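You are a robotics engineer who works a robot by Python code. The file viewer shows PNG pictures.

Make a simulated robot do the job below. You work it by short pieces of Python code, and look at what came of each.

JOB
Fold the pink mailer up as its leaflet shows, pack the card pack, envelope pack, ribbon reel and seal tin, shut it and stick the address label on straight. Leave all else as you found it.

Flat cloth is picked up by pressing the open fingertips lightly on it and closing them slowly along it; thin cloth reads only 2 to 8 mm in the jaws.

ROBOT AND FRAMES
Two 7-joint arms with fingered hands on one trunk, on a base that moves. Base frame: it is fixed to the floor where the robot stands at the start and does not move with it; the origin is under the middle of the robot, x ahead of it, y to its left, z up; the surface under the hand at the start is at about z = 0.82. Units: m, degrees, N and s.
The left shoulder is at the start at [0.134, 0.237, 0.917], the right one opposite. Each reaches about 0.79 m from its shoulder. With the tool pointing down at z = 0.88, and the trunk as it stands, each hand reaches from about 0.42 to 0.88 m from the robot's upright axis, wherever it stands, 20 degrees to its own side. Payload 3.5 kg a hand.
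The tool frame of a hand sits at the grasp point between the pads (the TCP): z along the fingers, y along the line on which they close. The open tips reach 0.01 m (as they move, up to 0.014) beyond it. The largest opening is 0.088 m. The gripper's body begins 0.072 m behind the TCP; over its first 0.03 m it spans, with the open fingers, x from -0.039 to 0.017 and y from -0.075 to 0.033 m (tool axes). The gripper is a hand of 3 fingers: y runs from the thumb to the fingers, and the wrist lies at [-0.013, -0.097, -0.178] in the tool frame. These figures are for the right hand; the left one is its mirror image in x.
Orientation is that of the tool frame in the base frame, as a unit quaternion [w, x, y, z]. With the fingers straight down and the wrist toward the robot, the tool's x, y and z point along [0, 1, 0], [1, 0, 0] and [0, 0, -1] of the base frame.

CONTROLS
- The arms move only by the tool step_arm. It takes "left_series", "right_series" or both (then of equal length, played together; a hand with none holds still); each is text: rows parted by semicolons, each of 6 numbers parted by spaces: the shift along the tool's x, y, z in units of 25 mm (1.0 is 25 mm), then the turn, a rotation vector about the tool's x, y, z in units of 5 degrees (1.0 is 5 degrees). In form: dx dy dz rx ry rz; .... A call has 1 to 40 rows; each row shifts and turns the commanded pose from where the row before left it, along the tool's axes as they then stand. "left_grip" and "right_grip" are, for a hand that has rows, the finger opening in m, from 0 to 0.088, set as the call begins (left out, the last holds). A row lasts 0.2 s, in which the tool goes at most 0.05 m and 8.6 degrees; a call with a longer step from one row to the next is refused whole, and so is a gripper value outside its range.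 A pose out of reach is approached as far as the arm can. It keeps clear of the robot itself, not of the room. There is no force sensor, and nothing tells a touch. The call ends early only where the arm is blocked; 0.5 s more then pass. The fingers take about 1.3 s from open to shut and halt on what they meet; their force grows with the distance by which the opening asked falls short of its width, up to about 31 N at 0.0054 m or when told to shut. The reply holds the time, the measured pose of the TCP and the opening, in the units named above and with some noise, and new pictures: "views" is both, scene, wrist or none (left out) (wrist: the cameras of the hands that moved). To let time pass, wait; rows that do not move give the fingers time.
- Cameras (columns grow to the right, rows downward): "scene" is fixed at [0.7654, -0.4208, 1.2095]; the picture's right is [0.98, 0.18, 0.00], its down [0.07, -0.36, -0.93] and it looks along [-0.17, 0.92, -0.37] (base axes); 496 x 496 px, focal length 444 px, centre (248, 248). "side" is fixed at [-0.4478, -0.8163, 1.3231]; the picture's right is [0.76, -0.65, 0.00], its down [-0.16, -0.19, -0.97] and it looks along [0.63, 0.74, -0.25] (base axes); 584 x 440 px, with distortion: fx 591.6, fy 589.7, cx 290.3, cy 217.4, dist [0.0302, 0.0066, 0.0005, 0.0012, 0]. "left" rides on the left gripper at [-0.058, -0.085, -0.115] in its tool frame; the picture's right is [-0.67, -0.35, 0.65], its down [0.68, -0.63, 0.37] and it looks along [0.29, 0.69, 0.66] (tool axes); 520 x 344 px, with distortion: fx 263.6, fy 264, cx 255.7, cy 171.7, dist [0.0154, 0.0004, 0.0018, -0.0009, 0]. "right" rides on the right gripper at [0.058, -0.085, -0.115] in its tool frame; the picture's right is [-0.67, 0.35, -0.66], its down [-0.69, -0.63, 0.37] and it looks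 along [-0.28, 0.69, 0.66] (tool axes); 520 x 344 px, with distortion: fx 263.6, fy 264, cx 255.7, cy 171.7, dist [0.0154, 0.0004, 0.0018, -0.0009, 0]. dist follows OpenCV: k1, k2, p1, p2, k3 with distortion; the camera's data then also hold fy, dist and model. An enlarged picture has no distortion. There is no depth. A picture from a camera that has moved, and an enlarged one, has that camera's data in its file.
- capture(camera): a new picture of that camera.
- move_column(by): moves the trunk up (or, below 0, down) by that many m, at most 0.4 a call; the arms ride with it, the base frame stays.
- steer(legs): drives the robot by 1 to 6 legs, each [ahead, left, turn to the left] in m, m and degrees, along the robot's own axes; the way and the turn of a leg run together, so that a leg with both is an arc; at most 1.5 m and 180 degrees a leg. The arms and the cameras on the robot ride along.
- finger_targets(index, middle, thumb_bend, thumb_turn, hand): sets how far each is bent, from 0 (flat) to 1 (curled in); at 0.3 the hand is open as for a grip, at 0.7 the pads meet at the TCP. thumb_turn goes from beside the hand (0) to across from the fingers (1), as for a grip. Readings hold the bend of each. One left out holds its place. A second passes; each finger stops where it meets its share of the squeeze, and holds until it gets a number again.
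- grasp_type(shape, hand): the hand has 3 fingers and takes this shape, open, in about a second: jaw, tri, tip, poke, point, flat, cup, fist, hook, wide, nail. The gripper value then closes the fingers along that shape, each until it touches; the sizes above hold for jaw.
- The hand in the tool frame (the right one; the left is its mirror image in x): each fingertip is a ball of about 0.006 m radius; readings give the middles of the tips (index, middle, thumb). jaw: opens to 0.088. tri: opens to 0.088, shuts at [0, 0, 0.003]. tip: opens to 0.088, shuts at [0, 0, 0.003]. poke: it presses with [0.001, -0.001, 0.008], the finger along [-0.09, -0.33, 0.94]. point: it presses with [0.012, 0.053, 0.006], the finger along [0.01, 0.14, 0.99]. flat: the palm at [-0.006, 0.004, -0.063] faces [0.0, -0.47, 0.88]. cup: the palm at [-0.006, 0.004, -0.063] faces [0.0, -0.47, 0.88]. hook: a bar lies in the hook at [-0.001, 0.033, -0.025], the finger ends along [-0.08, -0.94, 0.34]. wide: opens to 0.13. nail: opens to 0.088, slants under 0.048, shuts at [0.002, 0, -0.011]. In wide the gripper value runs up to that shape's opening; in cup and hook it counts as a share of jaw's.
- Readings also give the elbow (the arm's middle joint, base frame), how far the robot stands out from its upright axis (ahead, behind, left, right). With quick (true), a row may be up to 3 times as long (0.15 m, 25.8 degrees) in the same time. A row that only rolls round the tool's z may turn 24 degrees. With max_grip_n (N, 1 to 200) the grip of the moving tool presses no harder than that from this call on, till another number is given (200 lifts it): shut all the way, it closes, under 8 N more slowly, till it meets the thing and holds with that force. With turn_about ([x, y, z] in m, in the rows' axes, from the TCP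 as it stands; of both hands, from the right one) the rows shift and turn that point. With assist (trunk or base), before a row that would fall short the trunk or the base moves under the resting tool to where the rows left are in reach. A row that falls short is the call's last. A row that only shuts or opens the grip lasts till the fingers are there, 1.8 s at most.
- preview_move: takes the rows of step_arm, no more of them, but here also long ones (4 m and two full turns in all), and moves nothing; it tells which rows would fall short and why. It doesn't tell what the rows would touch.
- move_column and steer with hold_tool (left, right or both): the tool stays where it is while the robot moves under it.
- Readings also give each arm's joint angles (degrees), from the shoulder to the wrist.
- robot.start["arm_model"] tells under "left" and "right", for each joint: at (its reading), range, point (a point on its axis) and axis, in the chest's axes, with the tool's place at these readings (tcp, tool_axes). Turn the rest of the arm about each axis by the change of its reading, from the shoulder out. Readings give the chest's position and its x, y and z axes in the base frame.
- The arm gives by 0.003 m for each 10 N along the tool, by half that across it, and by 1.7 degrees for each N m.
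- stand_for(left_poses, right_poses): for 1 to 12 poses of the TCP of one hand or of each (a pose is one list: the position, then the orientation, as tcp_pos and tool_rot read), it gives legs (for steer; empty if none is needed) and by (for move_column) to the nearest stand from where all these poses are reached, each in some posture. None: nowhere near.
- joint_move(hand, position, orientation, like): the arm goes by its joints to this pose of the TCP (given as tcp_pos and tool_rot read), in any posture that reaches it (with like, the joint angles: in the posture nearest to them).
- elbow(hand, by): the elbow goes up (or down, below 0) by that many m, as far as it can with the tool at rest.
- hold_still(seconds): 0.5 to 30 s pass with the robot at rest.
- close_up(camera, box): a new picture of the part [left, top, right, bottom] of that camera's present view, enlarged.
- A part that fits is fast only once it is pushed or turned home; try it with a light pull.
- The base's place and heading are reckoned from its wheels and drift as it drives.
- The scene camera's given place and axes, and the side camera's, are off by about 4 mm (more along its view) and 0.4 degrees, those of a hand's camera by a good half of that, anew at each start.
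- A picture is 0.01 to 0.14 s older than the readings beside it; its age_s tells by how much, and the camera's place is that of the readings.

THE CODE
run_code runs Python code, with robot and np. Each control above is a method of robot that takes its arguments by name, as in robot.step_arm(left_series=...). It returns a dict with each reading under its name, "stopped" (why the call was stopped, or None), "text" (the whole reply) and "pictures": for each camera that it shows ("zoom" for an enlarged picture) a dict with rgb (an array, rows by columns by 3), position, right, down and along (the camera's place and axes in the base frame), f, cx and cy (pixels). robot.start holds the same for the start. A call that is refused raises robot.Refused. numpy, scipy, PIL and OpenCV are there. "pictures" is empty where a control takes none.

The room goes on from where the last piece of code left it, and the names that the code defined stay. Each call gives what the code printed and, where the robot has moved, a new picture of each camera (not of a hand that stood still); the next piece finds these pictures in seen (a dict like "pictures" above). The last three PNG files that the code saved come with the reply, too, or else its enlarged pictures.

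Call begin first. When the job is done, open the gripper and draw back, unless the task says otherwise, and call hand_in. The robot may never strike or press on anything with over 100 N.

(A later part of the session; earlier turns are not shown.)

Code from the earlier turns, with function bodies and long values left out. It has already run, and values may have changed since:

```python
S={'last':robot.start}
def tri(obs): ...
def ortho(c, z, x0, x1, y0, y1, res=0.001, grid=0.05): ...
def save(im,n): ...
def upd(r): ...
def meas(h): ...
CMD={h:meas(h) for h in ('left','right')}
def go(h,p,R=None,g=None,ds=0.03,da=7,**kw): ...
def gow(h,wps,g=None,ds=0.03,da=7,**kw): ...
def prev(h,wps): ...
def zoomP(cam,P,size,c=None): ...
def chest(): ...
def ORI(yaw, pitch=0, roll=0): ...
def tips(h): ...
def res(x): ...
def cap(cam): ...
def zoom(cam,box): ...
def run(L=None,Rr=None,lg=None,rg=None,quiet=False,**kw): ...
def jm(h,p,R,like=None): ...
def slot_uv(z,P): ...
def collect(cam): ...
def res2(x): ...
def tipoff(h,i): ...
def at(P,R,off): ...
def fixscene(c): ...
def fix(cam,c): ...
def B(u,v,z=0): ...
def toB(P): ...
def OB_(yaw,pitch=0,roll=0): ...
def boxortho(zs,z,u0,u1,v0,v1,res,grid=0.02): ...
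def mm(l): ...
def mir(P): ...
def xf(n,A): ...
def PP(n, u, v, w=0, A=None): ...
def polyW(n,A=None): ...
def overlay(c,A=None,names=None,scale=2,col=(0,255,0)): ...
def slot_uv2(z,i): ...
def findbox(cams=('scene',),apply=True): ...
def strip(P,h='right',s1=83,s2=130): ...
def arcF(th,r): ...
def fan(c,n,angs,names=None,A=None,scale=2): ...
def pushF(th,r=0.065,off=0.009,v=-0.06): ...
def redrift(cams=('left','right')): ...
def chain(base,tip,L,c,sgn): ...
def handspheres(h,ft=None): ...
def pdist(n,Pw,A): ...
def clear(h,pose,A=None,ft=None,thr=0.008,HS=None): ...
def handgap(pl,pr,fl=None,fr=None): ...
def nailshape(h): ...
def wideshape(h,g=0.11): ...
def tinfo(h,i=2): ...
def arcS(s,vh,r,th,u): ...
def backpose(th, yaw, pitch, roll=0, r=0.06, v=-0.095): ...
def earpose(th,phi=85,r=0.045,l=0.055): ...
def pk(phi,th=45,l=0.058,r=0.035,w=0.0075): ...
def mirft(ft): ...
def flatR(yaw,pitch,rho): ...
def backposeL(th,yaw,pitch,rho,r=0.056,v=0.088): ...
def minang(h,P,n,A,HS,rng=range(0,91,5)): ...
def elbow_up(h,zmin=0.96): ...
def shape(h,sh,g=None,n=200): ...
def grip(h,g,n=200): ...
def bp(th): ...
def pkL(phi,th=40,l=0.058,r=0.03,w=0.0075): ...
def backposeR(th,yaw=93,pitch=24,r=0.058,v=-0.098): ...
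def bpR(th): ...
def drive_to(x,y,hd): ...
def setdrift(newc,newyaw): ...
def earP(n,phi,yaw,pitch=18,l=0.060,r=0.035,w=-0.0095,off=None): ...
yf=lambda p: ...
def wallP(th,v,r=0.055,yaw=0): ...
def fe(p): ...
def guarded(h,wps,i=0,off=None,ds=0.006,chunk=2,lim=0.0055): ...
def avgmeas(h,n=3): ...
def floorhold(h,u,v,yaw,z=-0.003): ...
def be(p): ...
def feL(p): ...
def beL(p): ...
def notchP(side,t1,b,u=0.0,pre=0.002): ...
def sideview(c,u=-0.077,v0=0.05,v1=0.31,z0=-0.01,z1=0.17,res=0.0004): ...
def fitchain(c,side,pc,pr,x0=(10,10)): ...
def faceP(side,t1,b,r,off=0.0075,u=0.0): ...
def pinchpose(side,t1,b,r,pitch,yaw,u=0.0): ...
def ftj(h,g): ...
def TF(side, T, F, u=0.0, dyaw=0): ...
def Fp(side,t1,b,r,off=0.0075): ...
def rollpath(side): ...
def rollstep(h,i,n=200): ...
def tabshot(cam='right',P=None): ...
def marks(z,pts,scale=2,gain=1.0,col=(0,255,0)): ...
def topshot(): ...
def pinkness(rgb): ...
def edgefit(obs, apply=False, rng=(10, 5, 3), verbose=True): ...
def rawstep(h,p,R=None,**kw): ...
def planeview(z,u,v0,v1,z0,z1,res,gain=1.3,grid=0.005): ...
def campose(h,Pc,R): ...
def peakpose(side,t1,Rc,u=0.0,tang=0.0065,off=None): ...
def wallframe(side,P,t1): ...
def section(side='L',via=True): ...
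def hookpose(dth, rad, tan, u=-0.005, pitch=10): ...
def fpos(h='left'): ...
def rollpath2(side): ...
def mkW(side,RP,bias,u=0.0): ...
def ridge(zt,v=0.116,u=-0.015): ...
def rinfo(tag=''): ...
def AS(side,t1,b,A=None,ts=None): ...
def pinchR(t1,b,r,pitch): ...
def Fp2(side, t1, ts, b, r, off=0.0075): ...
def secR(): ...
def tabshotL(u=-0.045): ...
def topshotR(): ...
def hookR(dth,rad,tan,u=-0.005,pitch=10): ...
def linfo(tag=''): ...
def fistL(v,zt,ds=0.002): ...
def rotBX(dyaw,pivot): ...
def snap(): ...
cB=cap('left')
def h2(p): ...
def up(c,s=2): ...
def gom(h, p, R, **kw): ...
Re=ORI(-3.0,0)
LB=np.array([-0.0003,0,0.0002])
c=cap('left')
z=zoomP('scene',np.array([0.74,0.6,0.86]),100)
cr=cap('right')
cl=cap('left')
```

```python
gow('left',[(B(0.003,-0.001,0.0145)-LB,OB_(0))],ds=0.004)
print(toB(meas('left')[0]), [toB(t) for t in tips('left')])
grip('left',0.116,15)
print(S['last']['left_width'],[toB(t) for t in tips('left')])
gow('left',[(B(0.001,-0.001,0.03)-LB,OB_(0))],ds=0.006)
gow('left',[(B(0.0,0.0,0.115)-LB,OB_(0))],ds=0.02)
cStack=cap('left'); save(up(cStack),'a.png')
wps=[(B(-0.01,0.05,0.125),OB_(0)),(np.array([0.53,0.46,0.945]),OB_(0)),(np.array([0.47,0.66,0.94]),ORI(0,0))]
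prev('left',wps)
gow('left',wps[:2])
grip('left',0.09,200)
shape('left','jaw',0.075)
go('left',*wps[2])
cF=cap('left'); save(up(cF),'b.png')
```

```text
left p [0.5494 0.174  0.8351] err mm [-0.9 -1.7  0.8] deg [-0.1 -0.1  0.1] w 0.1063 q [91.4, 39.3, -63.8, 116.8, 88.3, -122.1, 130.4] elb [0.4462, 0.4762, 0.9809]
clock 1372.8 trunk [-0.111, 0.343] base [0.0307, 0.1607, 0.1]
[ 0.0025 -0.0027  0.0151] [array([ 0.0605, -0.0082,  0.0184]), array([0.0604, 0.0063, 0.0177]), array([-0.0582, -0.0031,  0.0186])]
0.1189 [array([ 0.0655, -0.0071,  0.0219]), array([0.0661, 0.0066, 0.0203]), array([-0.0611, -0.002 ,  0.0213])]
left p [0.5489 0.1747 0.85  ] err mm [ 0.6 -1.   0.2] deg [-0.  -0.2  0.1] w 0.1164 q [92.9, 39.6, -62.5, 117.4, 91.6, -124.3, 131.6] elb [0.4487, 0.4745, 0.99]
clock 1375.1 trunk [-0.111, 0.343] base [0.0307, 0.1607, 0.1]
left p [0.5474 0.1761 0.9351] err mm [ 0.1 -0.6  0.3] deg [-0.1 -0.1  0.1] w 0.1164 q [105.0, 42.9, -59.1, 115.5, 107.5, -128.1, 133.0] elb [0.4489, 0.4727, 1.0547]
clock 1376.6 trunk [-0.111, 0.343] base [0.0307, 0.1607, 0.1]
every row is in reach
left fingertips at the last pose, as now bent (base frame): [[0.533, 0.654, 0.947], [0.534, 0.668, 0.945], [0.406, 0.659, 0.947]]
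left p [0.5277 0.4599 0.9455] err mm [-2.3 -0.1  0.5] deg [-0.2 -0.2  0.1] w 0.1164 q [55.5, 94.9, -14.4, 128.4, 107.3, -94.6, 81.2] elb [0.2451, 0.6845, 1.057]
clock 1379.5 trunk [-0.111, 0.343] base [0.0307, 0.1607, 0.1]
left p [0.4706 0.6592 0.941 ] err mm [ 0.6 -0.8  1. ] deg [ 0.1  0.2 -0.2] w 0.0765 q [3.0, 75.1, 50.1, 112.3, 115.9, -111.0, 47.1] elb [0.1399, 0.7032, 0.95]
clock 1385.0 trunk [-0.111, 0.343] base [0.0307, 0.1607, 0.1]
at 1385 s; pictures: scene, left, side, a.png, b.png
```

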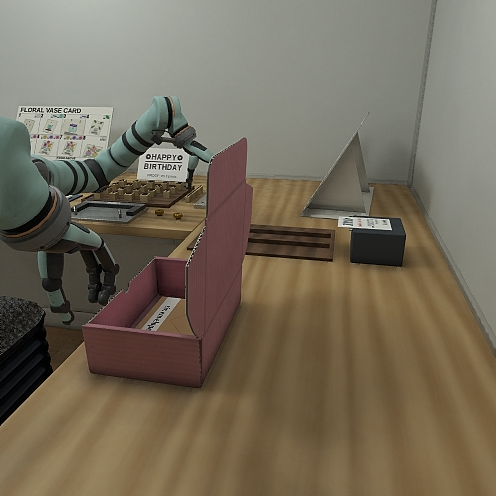

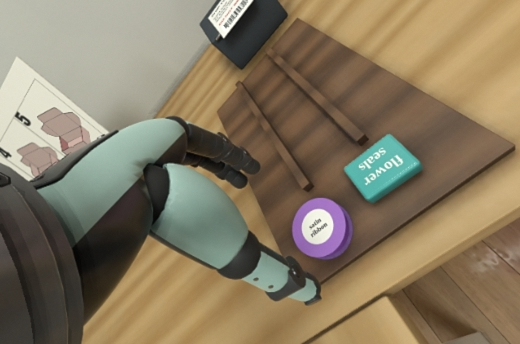

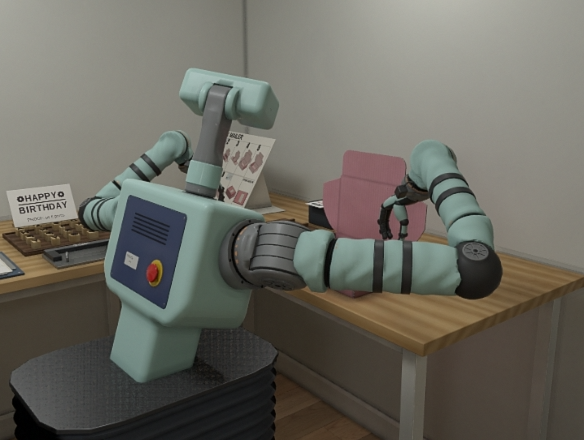

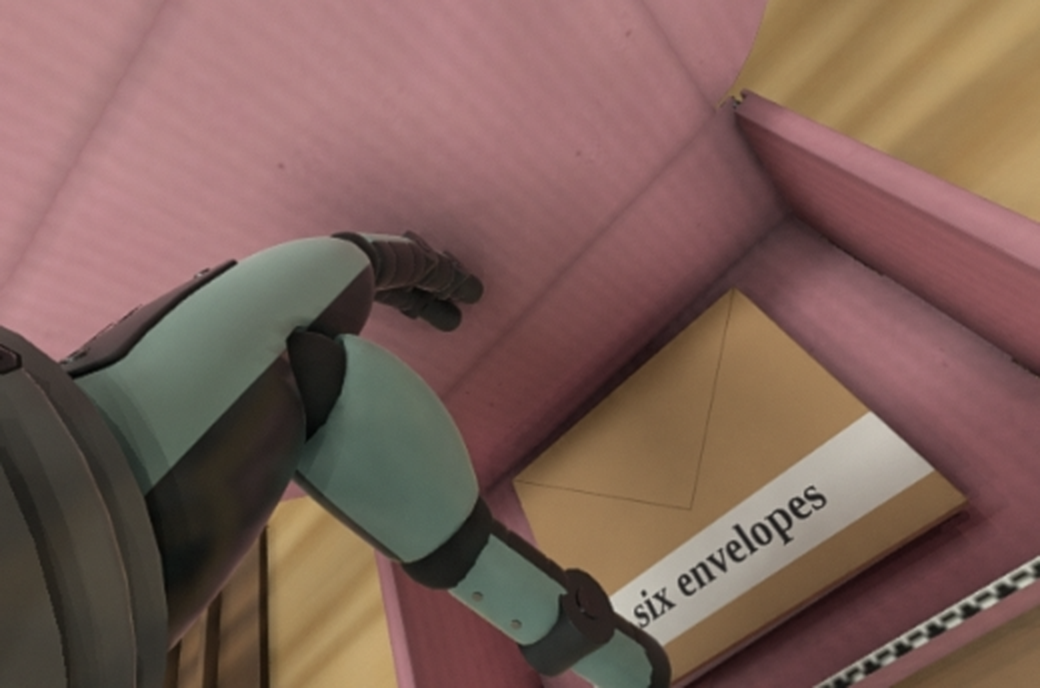

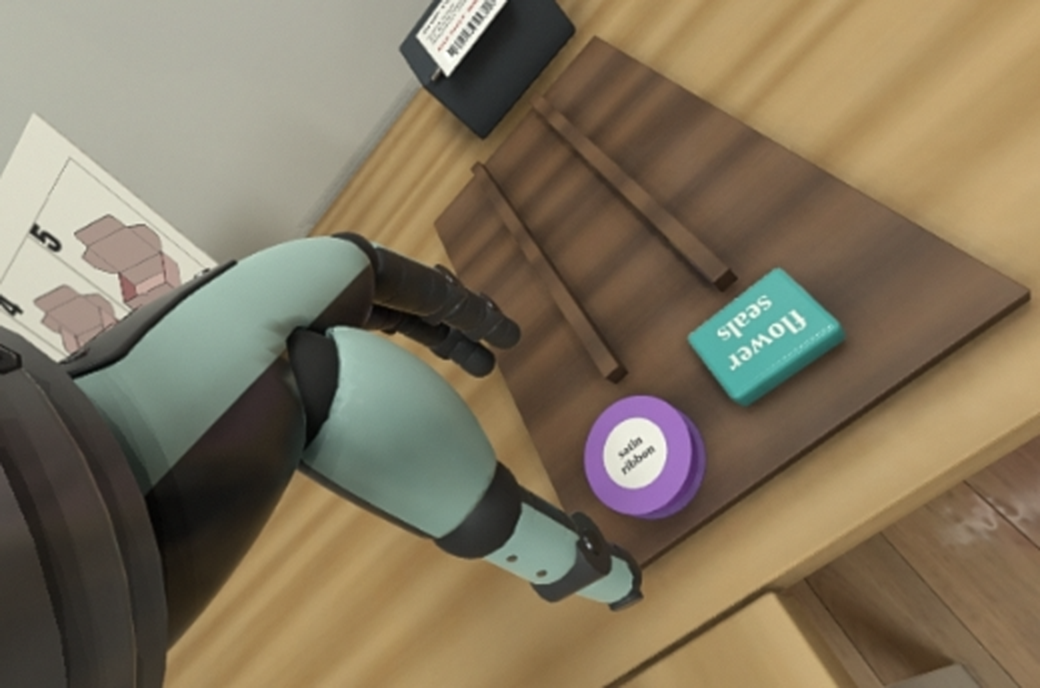

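```python
go('left',np.array([0.475,0.60,0.90]),ORI(20,0))
cG=cap('left'); save(up(cG),'b.png')
print(tri([(cF,*h2((636,454))),(cB,*h2((710,518)))]))
for zz in (0.845,):
    save(np.hstack([ortho(c,zz,0.44,0.56,0.53,0.71,0.0004,0.02) for c in (cF,cB,cG)]),'a.png')
```

```text
left p [0.4745 0.5992 0.9006] err mm [-0.5 -0.8  0.6] deg [ 0.   0.3 -0. ] w 0.0765 q [-1.9, 81.0, 40.6, 128.3, 100.6, -106.5, 83.0] elb [0.1414, 0.7019, 0.9736]
clock 1386.2 trunk [-0.111, 0.343] base [0.0307, 0.1607, 0.1]
(array([0.5018, 0.6705, 0.832 ]), [0.00045514197181235926, 0.00045514197181228033])
at 1386 s; pictures: scene, left, side, b.png, a.png
```

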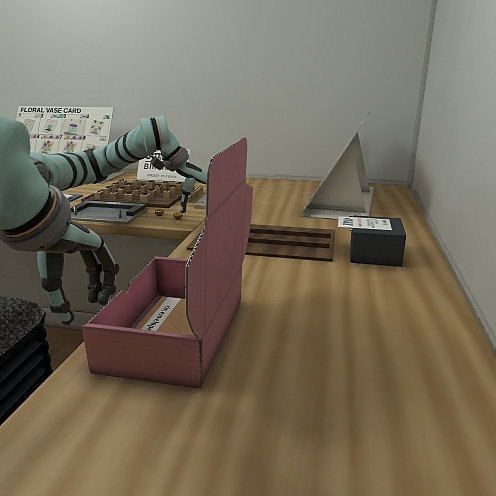

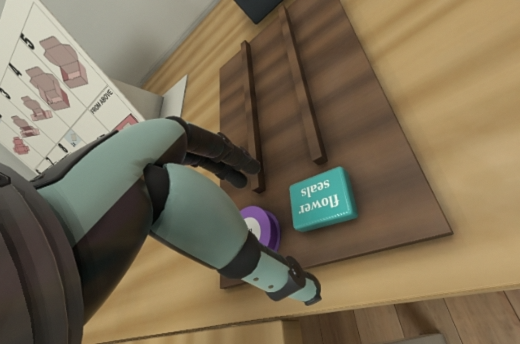

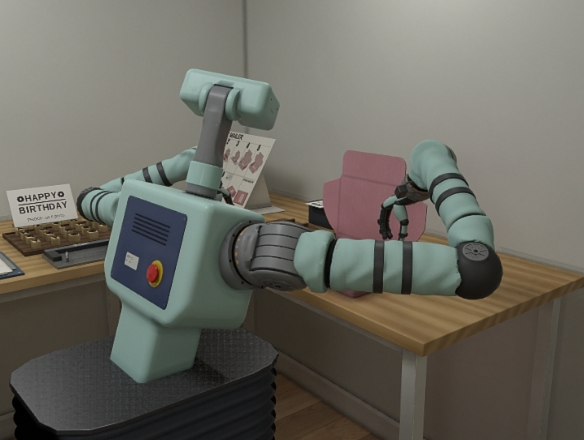

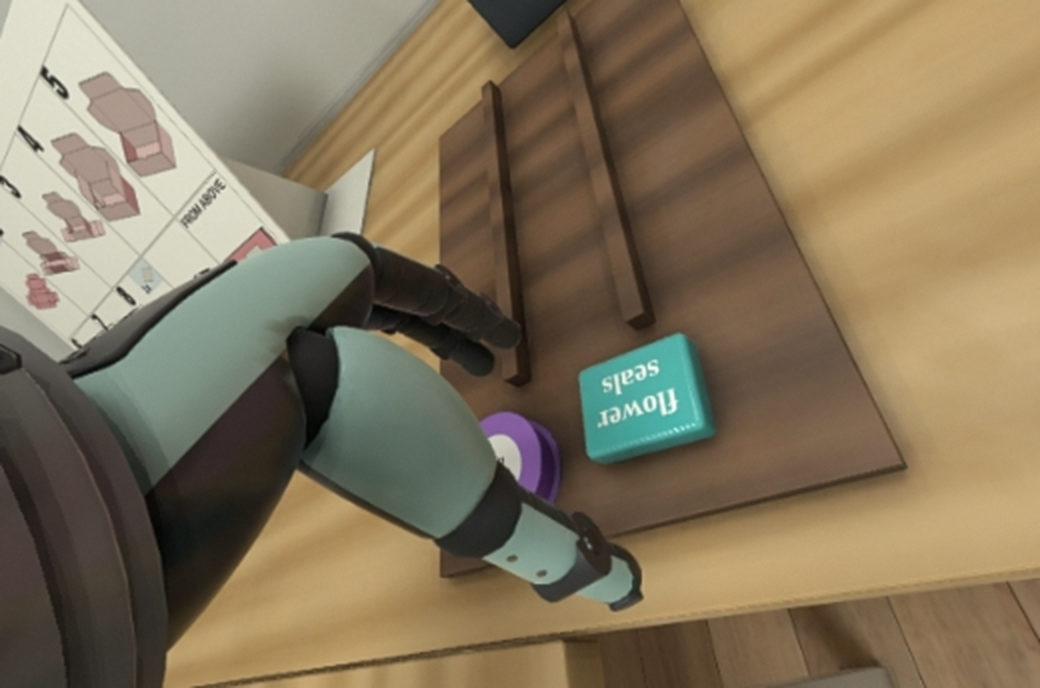

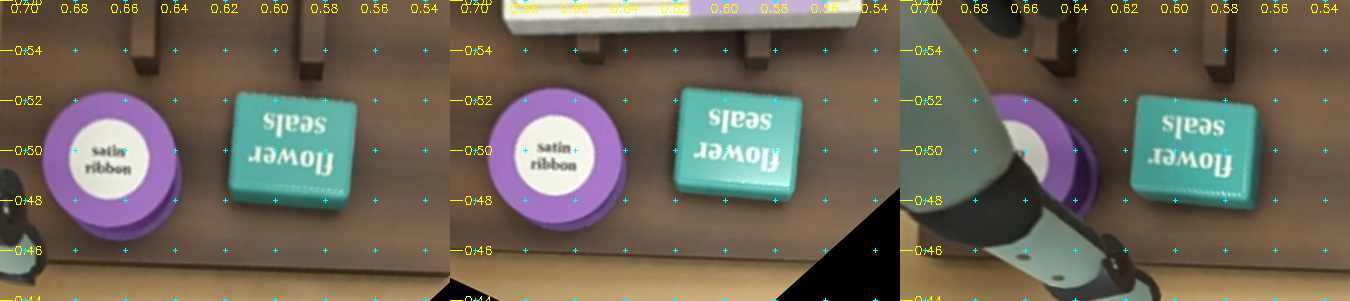

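```python
Rr_=ORI(12,0); REEL=np.array([0.4975,0.6660,0.841])
wps=[(REEL+[0,0,0.05],Rr_),(REEL,Rr_),(REEL+[0,0,0.08],Rr_),(np.array([0.535,0.46,0.935]),OB_(0)),(B(-0.005,0.033,0.115),OB_(0)),(B(0.003,0.033,0.035),OB_(0))]
prev('left',wps)
go('left',REEL+[0,0,0.05],Rr_,g=0.068)
go('left',REEL+[0,0,0.018],Rr_,ds=0.012)
print(tips('left'))
c=cap('left'); save(marks(c,list(tips('left'))+[np.array([0.4975,0.666,0.845])],2,1.0),'a.png')
save(ortho(c,0.845,0.44,0.56,0.56,0.72,0.0003,0.02),'b.png')
```

```text
every row is in reach
left fingertips at the last pose, as now bent (base frame): [[0.594, 0.203, 0.853], [0.594, 0.217, 0.852], [0.507, 0.21, 0.853]]
left p [0.4981 0.6643 0.893 ] err mm [ 0.6 -1.7  2. ] deg [-0.   0.3 -0.1] w 0.0677 q [3.1, 74.3, 37.8, 113.2, 98.5, -100.1, 55.3] elb [0.1443, 0.6989, 0.9501]
clock 1387.3 trunk [-0.115, 0.34] base [0.0307, 0.1607, 0.1]
left p [0.498  0.6641 0.8587] err mm [ 0.5 -1.9 -0.3] deg [-0.   0.2  0. ] w 0.0682 q [3.5, 69.4, 34.7, 114.1, 92.7, -98.1, 53.2] elb [0.1371, 0.6919, 0.9207]
clock 1388.5 trunk [-0.115, 0.34] base [0.0307, 0.1607, 0.1]
[[0.5377 0.6674 0.8555]
 [0.5355 0.6815 0.854 ]
 [0.4575 0.6559 0.8565]]
at 1388 s; pictures: scene, left, side, a.png, b.png
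```

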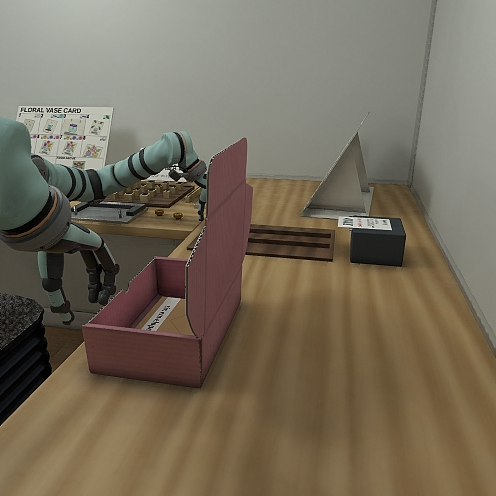

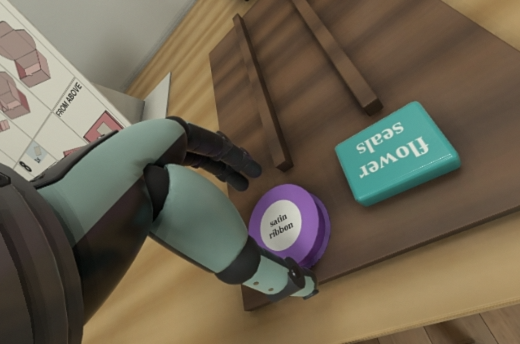

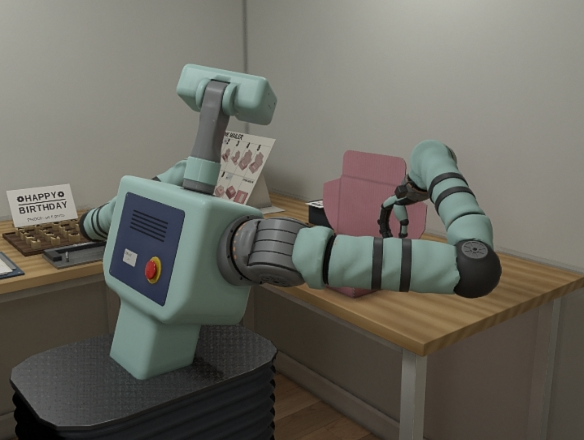

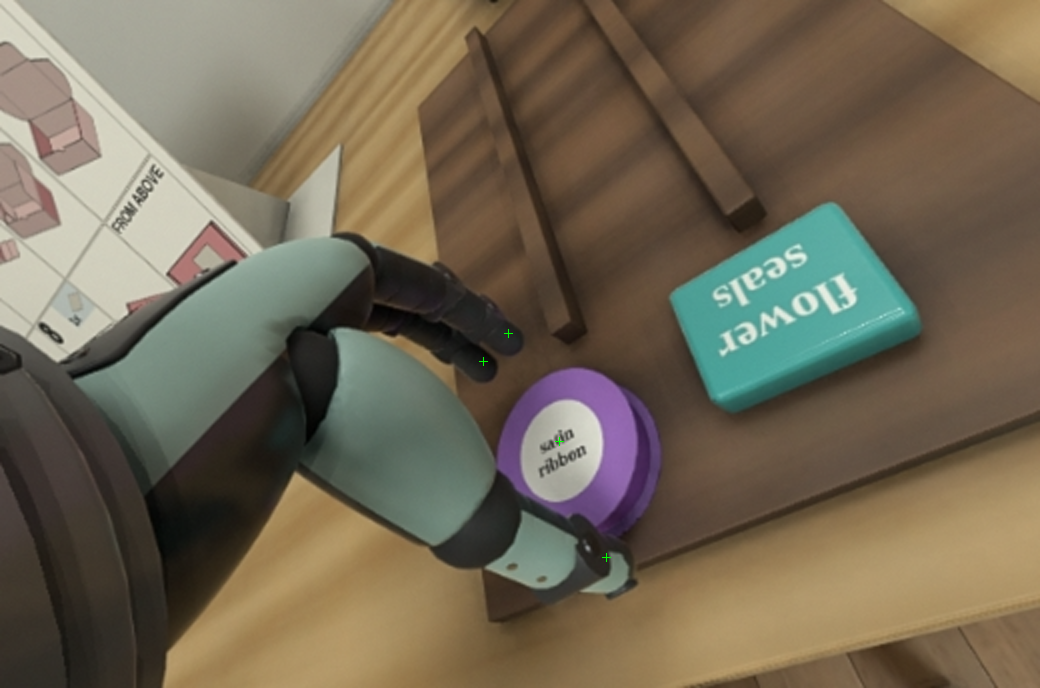

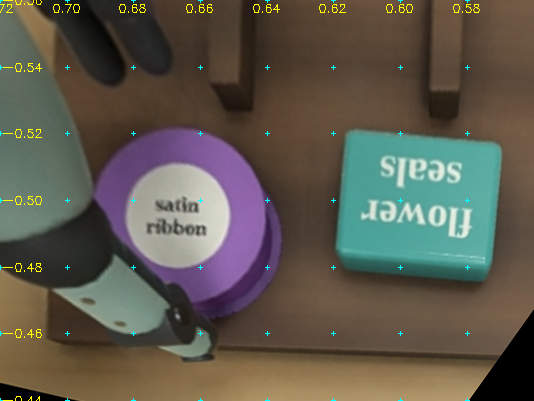

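```python
REEL=np.array([0.4960,0.6670,0.8415])
go('left',REEL,Rr_,ds=0.006)
print(tips('left'))
grip('left',0.03,10)
print(S['last']['left_width'],tips('left'))
go('left',REEL+[0,0,0.02],Rr_,ds=0.006)
print(S['last']['left_width'],tips('left'))
c=cap('left'); save(up(c),'a.png')
```

```text
left p [0.4968 0.6664 0.842 ] err mm [ 0.8 -0.6  0.5] deg [-0.   0.2  0. ] w 0.0682 q [3.0, 67.1, 33.6, 114.2, 89.9, -96.5, 51.5] elb [0.1338, 0.6856, 0.9076]
clock 1389.4 trunk [-0.115, 0.34] base [0.0307, 0.1607, 0.1]
[[0.5365 0.6697 0.8388]
 [0.5343 0.6838 0.8373]
 [0.4563 0.6582 0.8398]]
0.0475 [[0.5252 0.6668 0.8393]
 [0.5235 0.6812 0.8384]
 [0.4647 0.6602 0.8396]]
left p [0.4969 0.666  0.8619] err mm [ 0.9 -1.   0.4] deg [-0.   0.2  0. ] w 0.0475 q [2.7, 70.1, 35.4, 114.0, 93.4, -97.9, 53.2] elb [0.1352, 0.6898, 0.9262]
clock 1392.0 trunk [-0.115, 0.34] base [0.0307, 0.1607, 0.1]
0.0475 [[0.5251 0.6663 0.8579]
 [0.5236 0.6809 0.858 ]
 [0.4648 0.6599 0.8592]]
at 1392 s; pictures: scene, left, side, a.png
```

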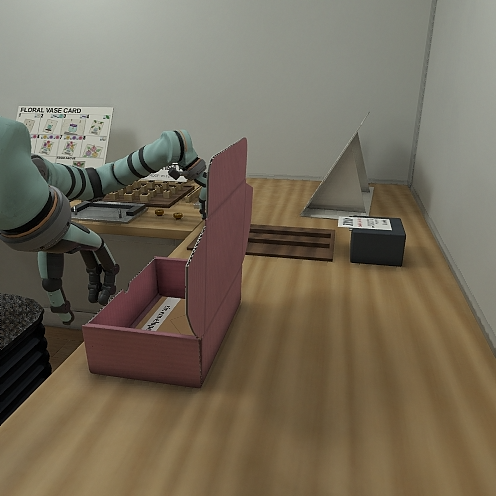

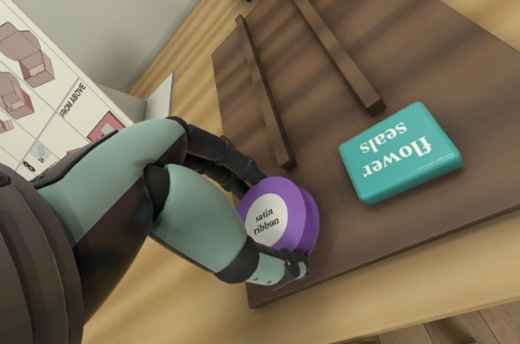

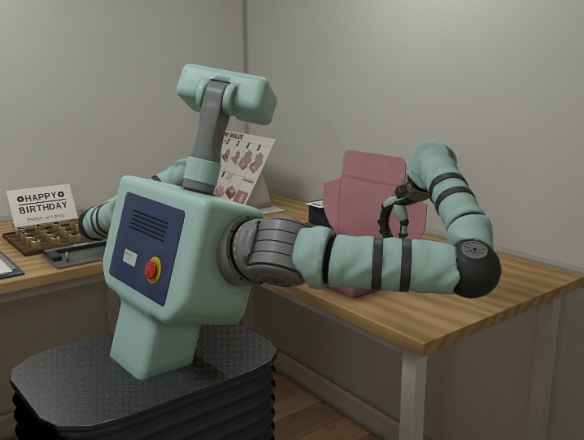

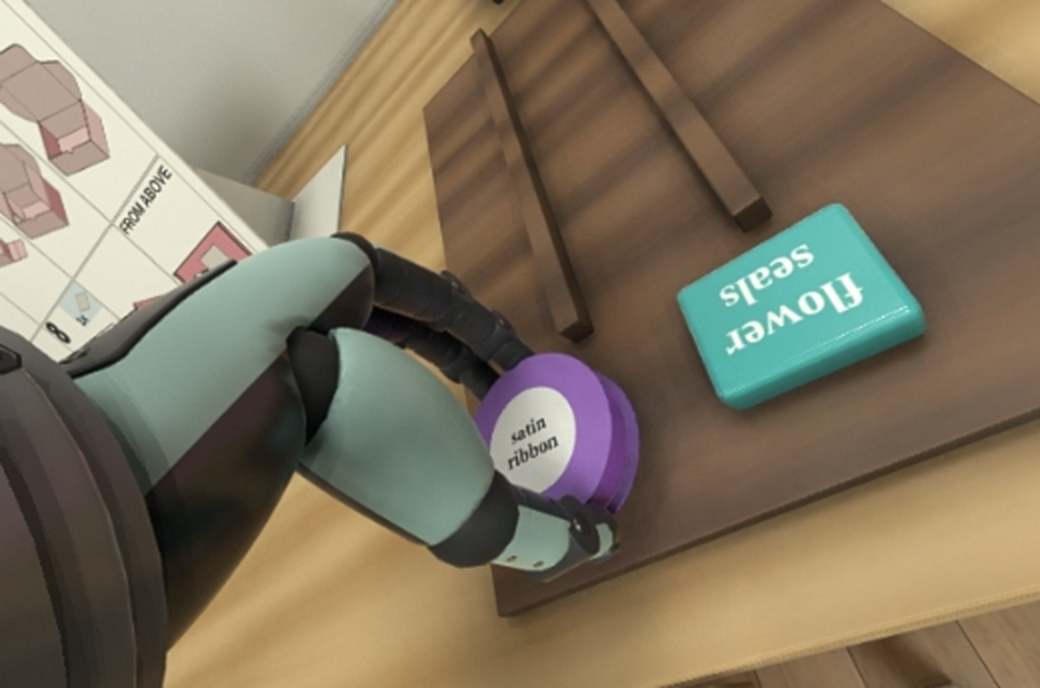

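```python
gow('left',[(REEL+[0,0,0.085],Rr_),(np.array([0.535,0.46,0.94]),OB_(0)),(B(-0.005,0.033,0.12),OB_(0)),(B(0.008,0.033,0.10),OB_(0)),(B(0.008,0.033,0.046),OB_(0))],ds=0.022)
print(S['last']['left_width'],toB(meas('left')[0]))
c=cap('left'); save(up(c),'a.png')
save(up(zoomP('scene',B(0.0,0.03,0.04),110)),'b.png')
save(up(cap('right')),'c.png')
```

```text
left p [0.556  0.2104 0.8682] err mm [0.2 0.9 2.2] deg [-0.2  0.2 -0. ] w 0.0477 q [90.0, 45.3, -58.1, 119.3, 92.5, -122.6, 125.7] elb [0.4336, 0.5063, 0.9929]
clock 1399.2 trunk [-0.115, 0.34] base [0.0307, 0.1607, 0.1]
0.0477 [0.0081 0.0339 0.0482]
at 1399 s; pictures: scene, left, side, a.png, b.png, c.png
```

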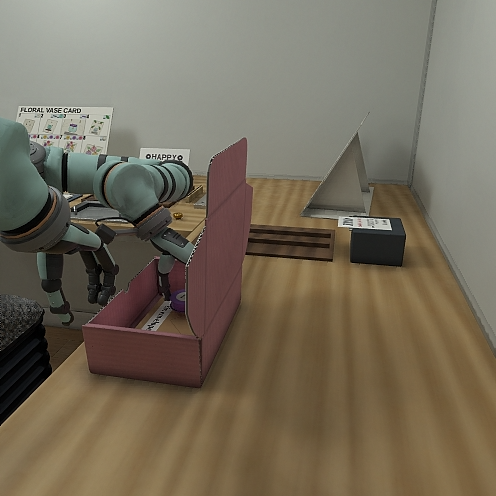

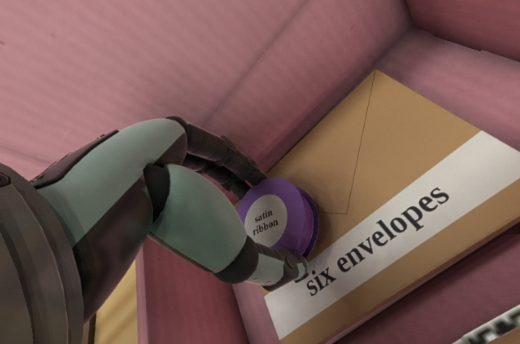

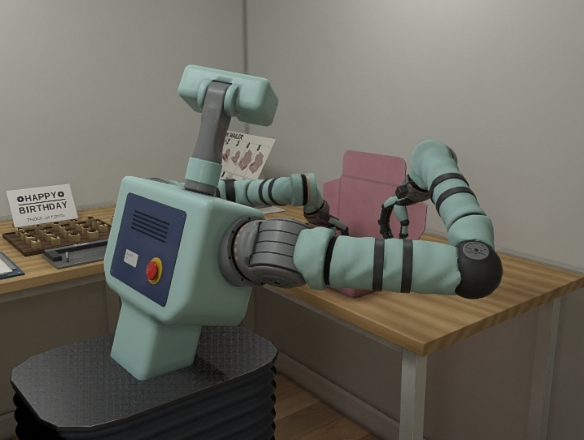

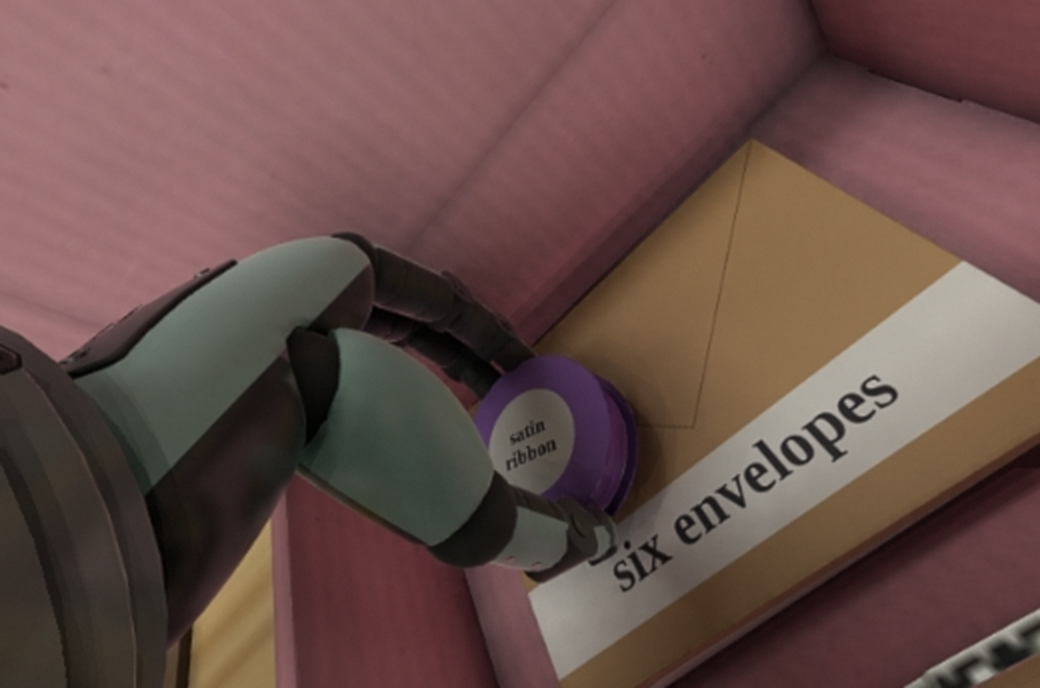

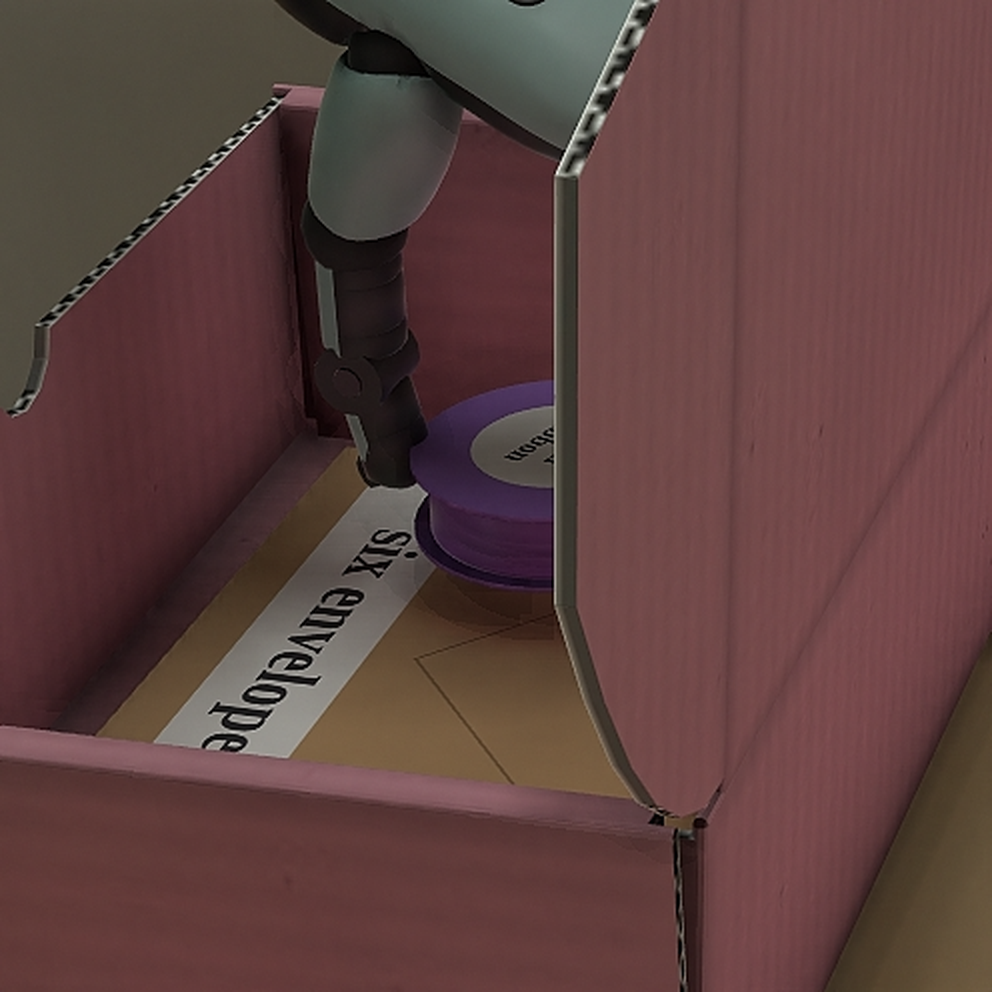

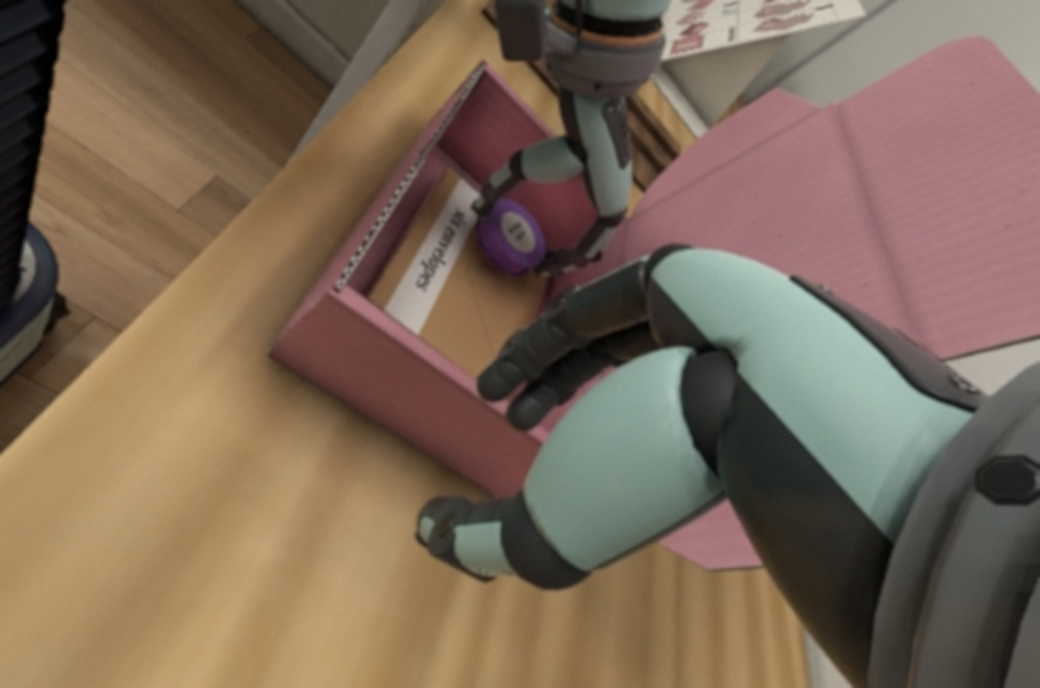

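```python
gow('left',[(B(0.008,0.033,0.0365),OB_(0))],ds=0.004)
print(toB(meas('left')[0]))
save(up(zoomP('scene',B(0.0,0.03,0.04),110)),'a.png')
grip('left',0.068,10)
gow('left',[(B(0.008,0.033,0.055),OB_(0))],ds=0.008)
gow('left',[(B(0.0,0.033,0.115),OB_(0))],ds=0.02)
save(up(cap('left')),'b.png')
Rt=ORI(-4.0,0); TIN=np.array([0.5005,0.5935,0.8405])
wps=[(B(-0.01,0.06,0.12),OB_(0)),(np.array([0.53,0.46,0.94]),OB_(0)),(TIN+[0,0,0.06],Rt)]
prev('left',wps+[(TIN,Rt),(TIN+[0,0,0.085],Rt),(np.array([0.535,0.46,0.935]),OB_(0)),(B(-0.005,-0.033,0.115),OB_(0)),(B(0.008,-0.033,0.035),OB_(0))])
gow('left',wps,g=0.056)
go('left',TIN+[0,0,0.018],Rt,ds=0.012)
print(tips('left'))
c=cap('left'); save(ortho(c,0.845,0.44,0.56,0.53,0.66,0.0003,0.02),'c.png')
```

```text
left p [0.5564 0.2069 0.8567] err mm [ 0.6 -2.6  0.2] deg [-0.2  0.2 -0. ] w 0.0476 q [88.8, 44.9, -58.6, 119.5, 90.6, -122.0, 125.5] elb [0.4326, 0.5045, 0.9876]
clock 1400.2 trunk [-0.115, 0.34] base [0.0307, 0.1607, 0.1]
[0.0086 0.0304 0.0367]
left p [0.556  0.2083 0.877 ] err mm [ 0.2 -1.2  2. ] deg [-0.2  0.2 -0. ] w 0.0703 q [91.4, 45.8, -58.0, 119.4, 94.2, -122.8, 126.1] elb [0.4332, 0.5074, 1.0009]
clock 1402.3 trunk [-0.115, 0.34] base [0.0307, 0.1607, 0.1]
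left p [0.5474 0.211  0.9371] err mm [-0.5  1.3  2.1] deg [-0.2  0.2 -0. ] w 0.0703 q [100.9, 48.5, -56.4, 119.2, 106.8, -126.5, 129.3] elb [0.4393, 0.5053, 1.0488]
clock 1403.5 trunk [-0.115, 0.34] base [0.0307, 0.1607, 0.1]
every row is in reach
left fingertips at the last pose, as now bent (base frame): [[0.595, 0.137, 0.852], [0.595, 0.151, 0.853], [0.514, 0.144, 0.853]]
left p [0.5013 0.5926 0.902 ] err mm [ 0.8 -0.9  1.5] deg [0.  0.  0.4] w 0.0583 q [2.9, 80.3, 34.6, 119.4, 104.6, -92.2, 48.8] elb [0.1484, 0.7016, 0.9772]
clock 1407.4 trunk [-0.115, 0.34] base [0.0307, 0.1607, 0.1]
left p [0.4993 0.5924 0.8604] err mm [-1.2 -1.1  1.9] deg [0.  0.  0.2] w 0.0583 q [2.9, 74.4, 30.0, 120.9, 97.4, -89.8, 46.6] elb [0.1434, 0.695, 0.9428]
clock 1408.7 trunk [-0.115, 0.34] base [0.0307, 0.1607, 0.1]
[[0.5329 0.5853 0.8561]
 [0.5338 0.5988 0.8579]
 [0.4653 0.5942 0.8572]]
at 1409 s; pictures: scene, left, side, a.png, b.png, c.png
```

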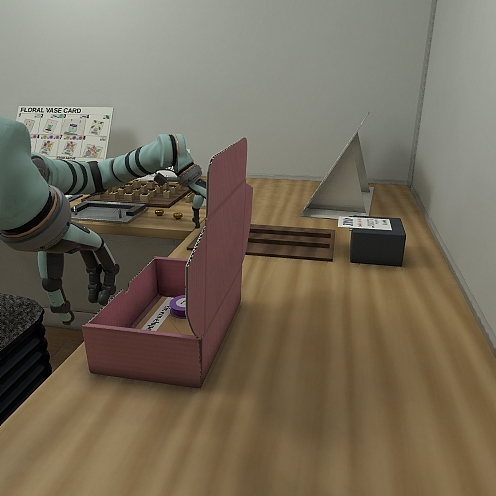

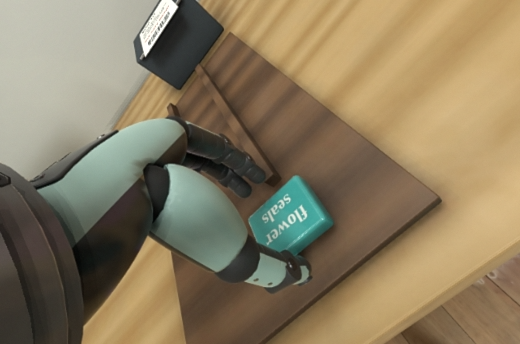

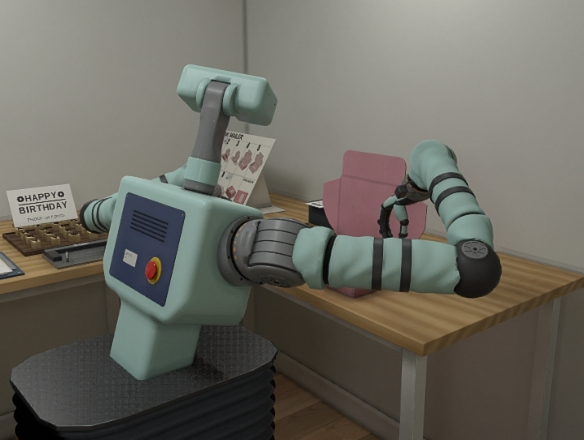

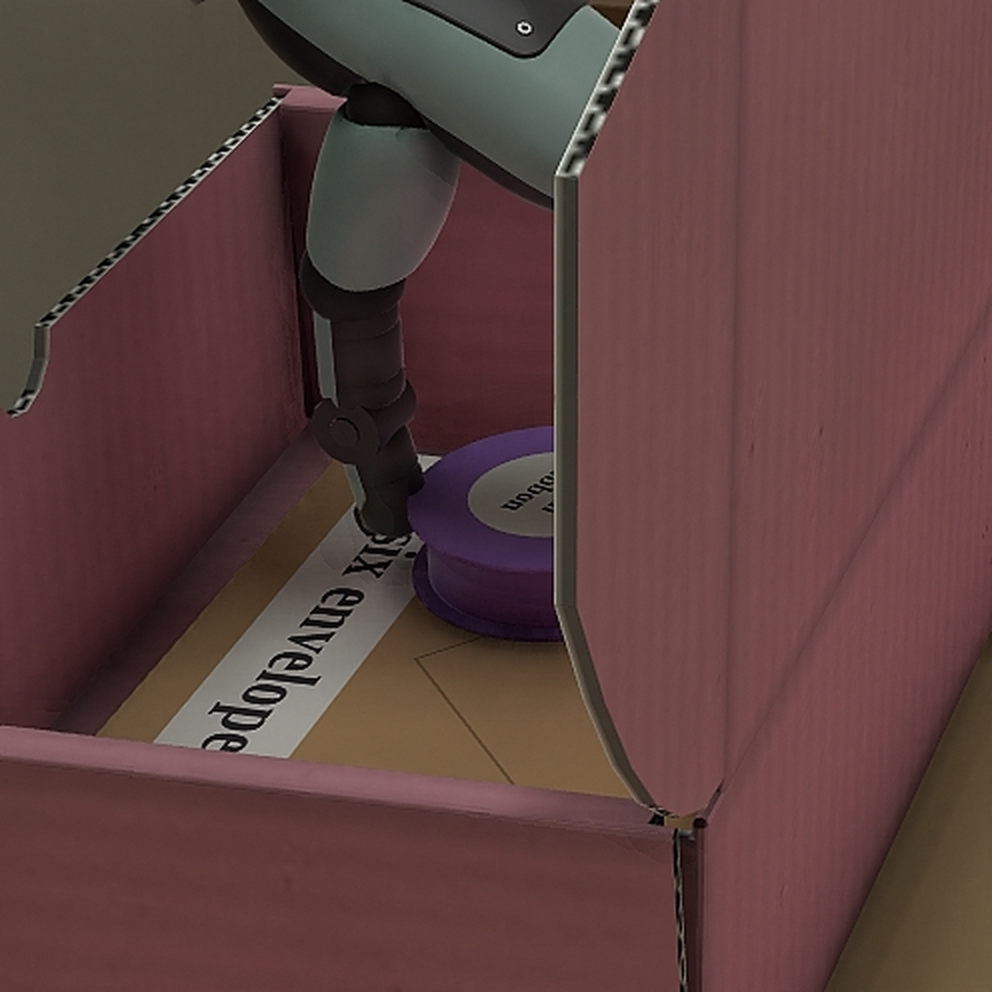

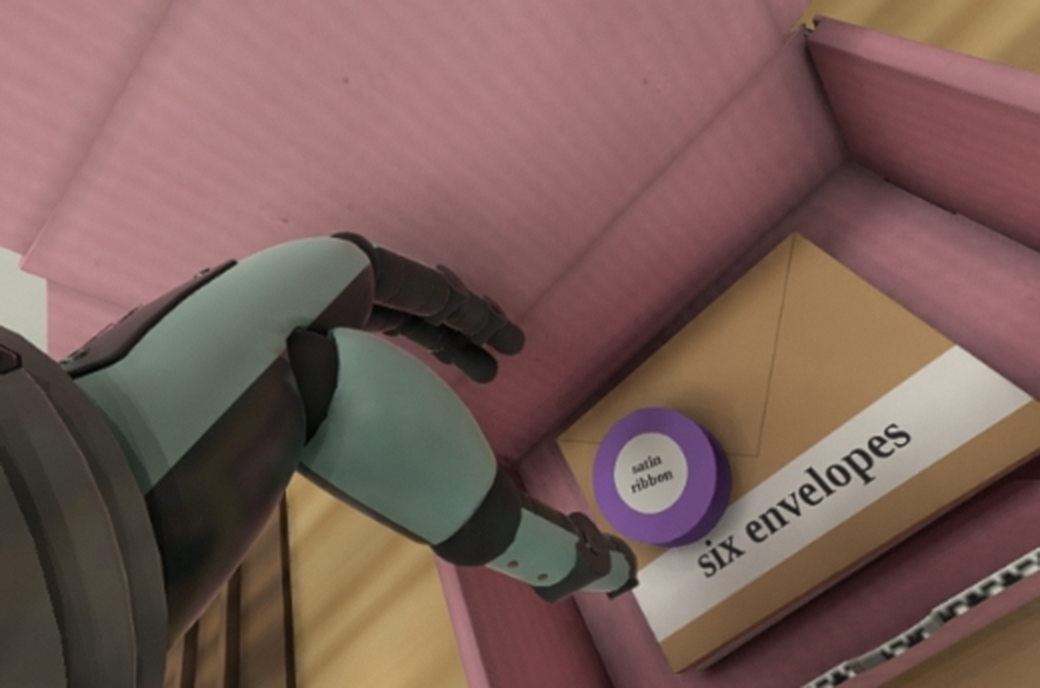

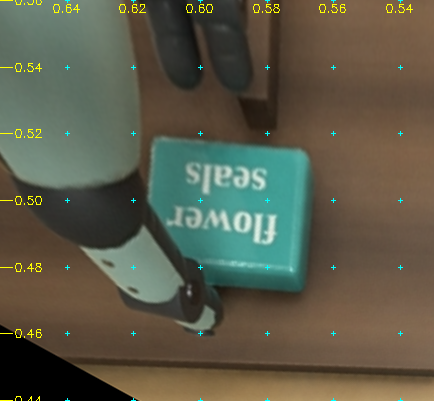

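```python
TIN=np.array([0.5000,0.6035,0.8405])
go('left',TIN+[0,0,0.016],Rt,g=0.051,ds=0.006)
print(tips('left'))
go('left',TIN,Rt,ds=0.005)
print(tips('left'))
save(up(cap('left')),'a.png')
grip('left',0.02,10)
print(S['last']['left_width'],tips('left'))
go('left',TIN+[0,0,0.02],Rt,ds=0.006)
print(S['last']['left_width'],tips('left'))
save(up(cap('left')),'b.png')
```

```text
left p [0.4997 0.603  0.8582] err mm [-0.3 -0.5  1.7] deg [0.  0.  0.2] w 0.0499 q [2.2, 73.6, 31.1, 119.4, 97.9, -89.7, 44.2] elb [0.1396, 0.6977, 0.9394]
clock 1409.6 trunk [-0.115, 0.34] base [0.0307, 0.1607, 0.1]
[[0.53   0.5954 0.8557]
 [0.5317 0.6102 0.8549]
 [0.4695 0.6048 0.8558]]
left p [0.5    0.6019 0.8417] err mm [ 0.  -1.6  1.2] deg [0.  0.  0.2] w 0.0523 q [2.3, 71.8, 28.9, 119.5, 94.9, -88.2, 43.1] elb [0.1377, 0.6918, 0.9295]
clock 1410.8 trunk [-0.115, 0.34] base [0.0307, 0.1607, 0.1]
[[0.5303 0.5943 0.8392]
 [0.532  0.6091 0.8384]
 [0.4682 0.6041 0.8387]]
0.035 [[0.5213 0.5958 0.8385]
 [0.5219 0.6098 0.8381]
 [0.4754 0.6037 0.8402]]
left p [0.4996 0.6022 0.8622] err mm [-0.4 -1.3  1.7] deg [0.  0.  0.2] w 0.0344 q [1.9, 74.5, 31.4, 119.4, 98.4, -89.5, 44.4] elb [0.1402, 0.6943, 0.9444]
clock 1413.3 trunk [-0.115, 0.34] base [0.0307, 0.1607, 0.1]
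0.0344 [[0.5209 0.5961 0.8589]
 [0.5215 0.6101 0.8585]
 [0.4737 0.6037 0.8598]]
at 1413 s; pictures: scene, left, side, a.png, b.png
```

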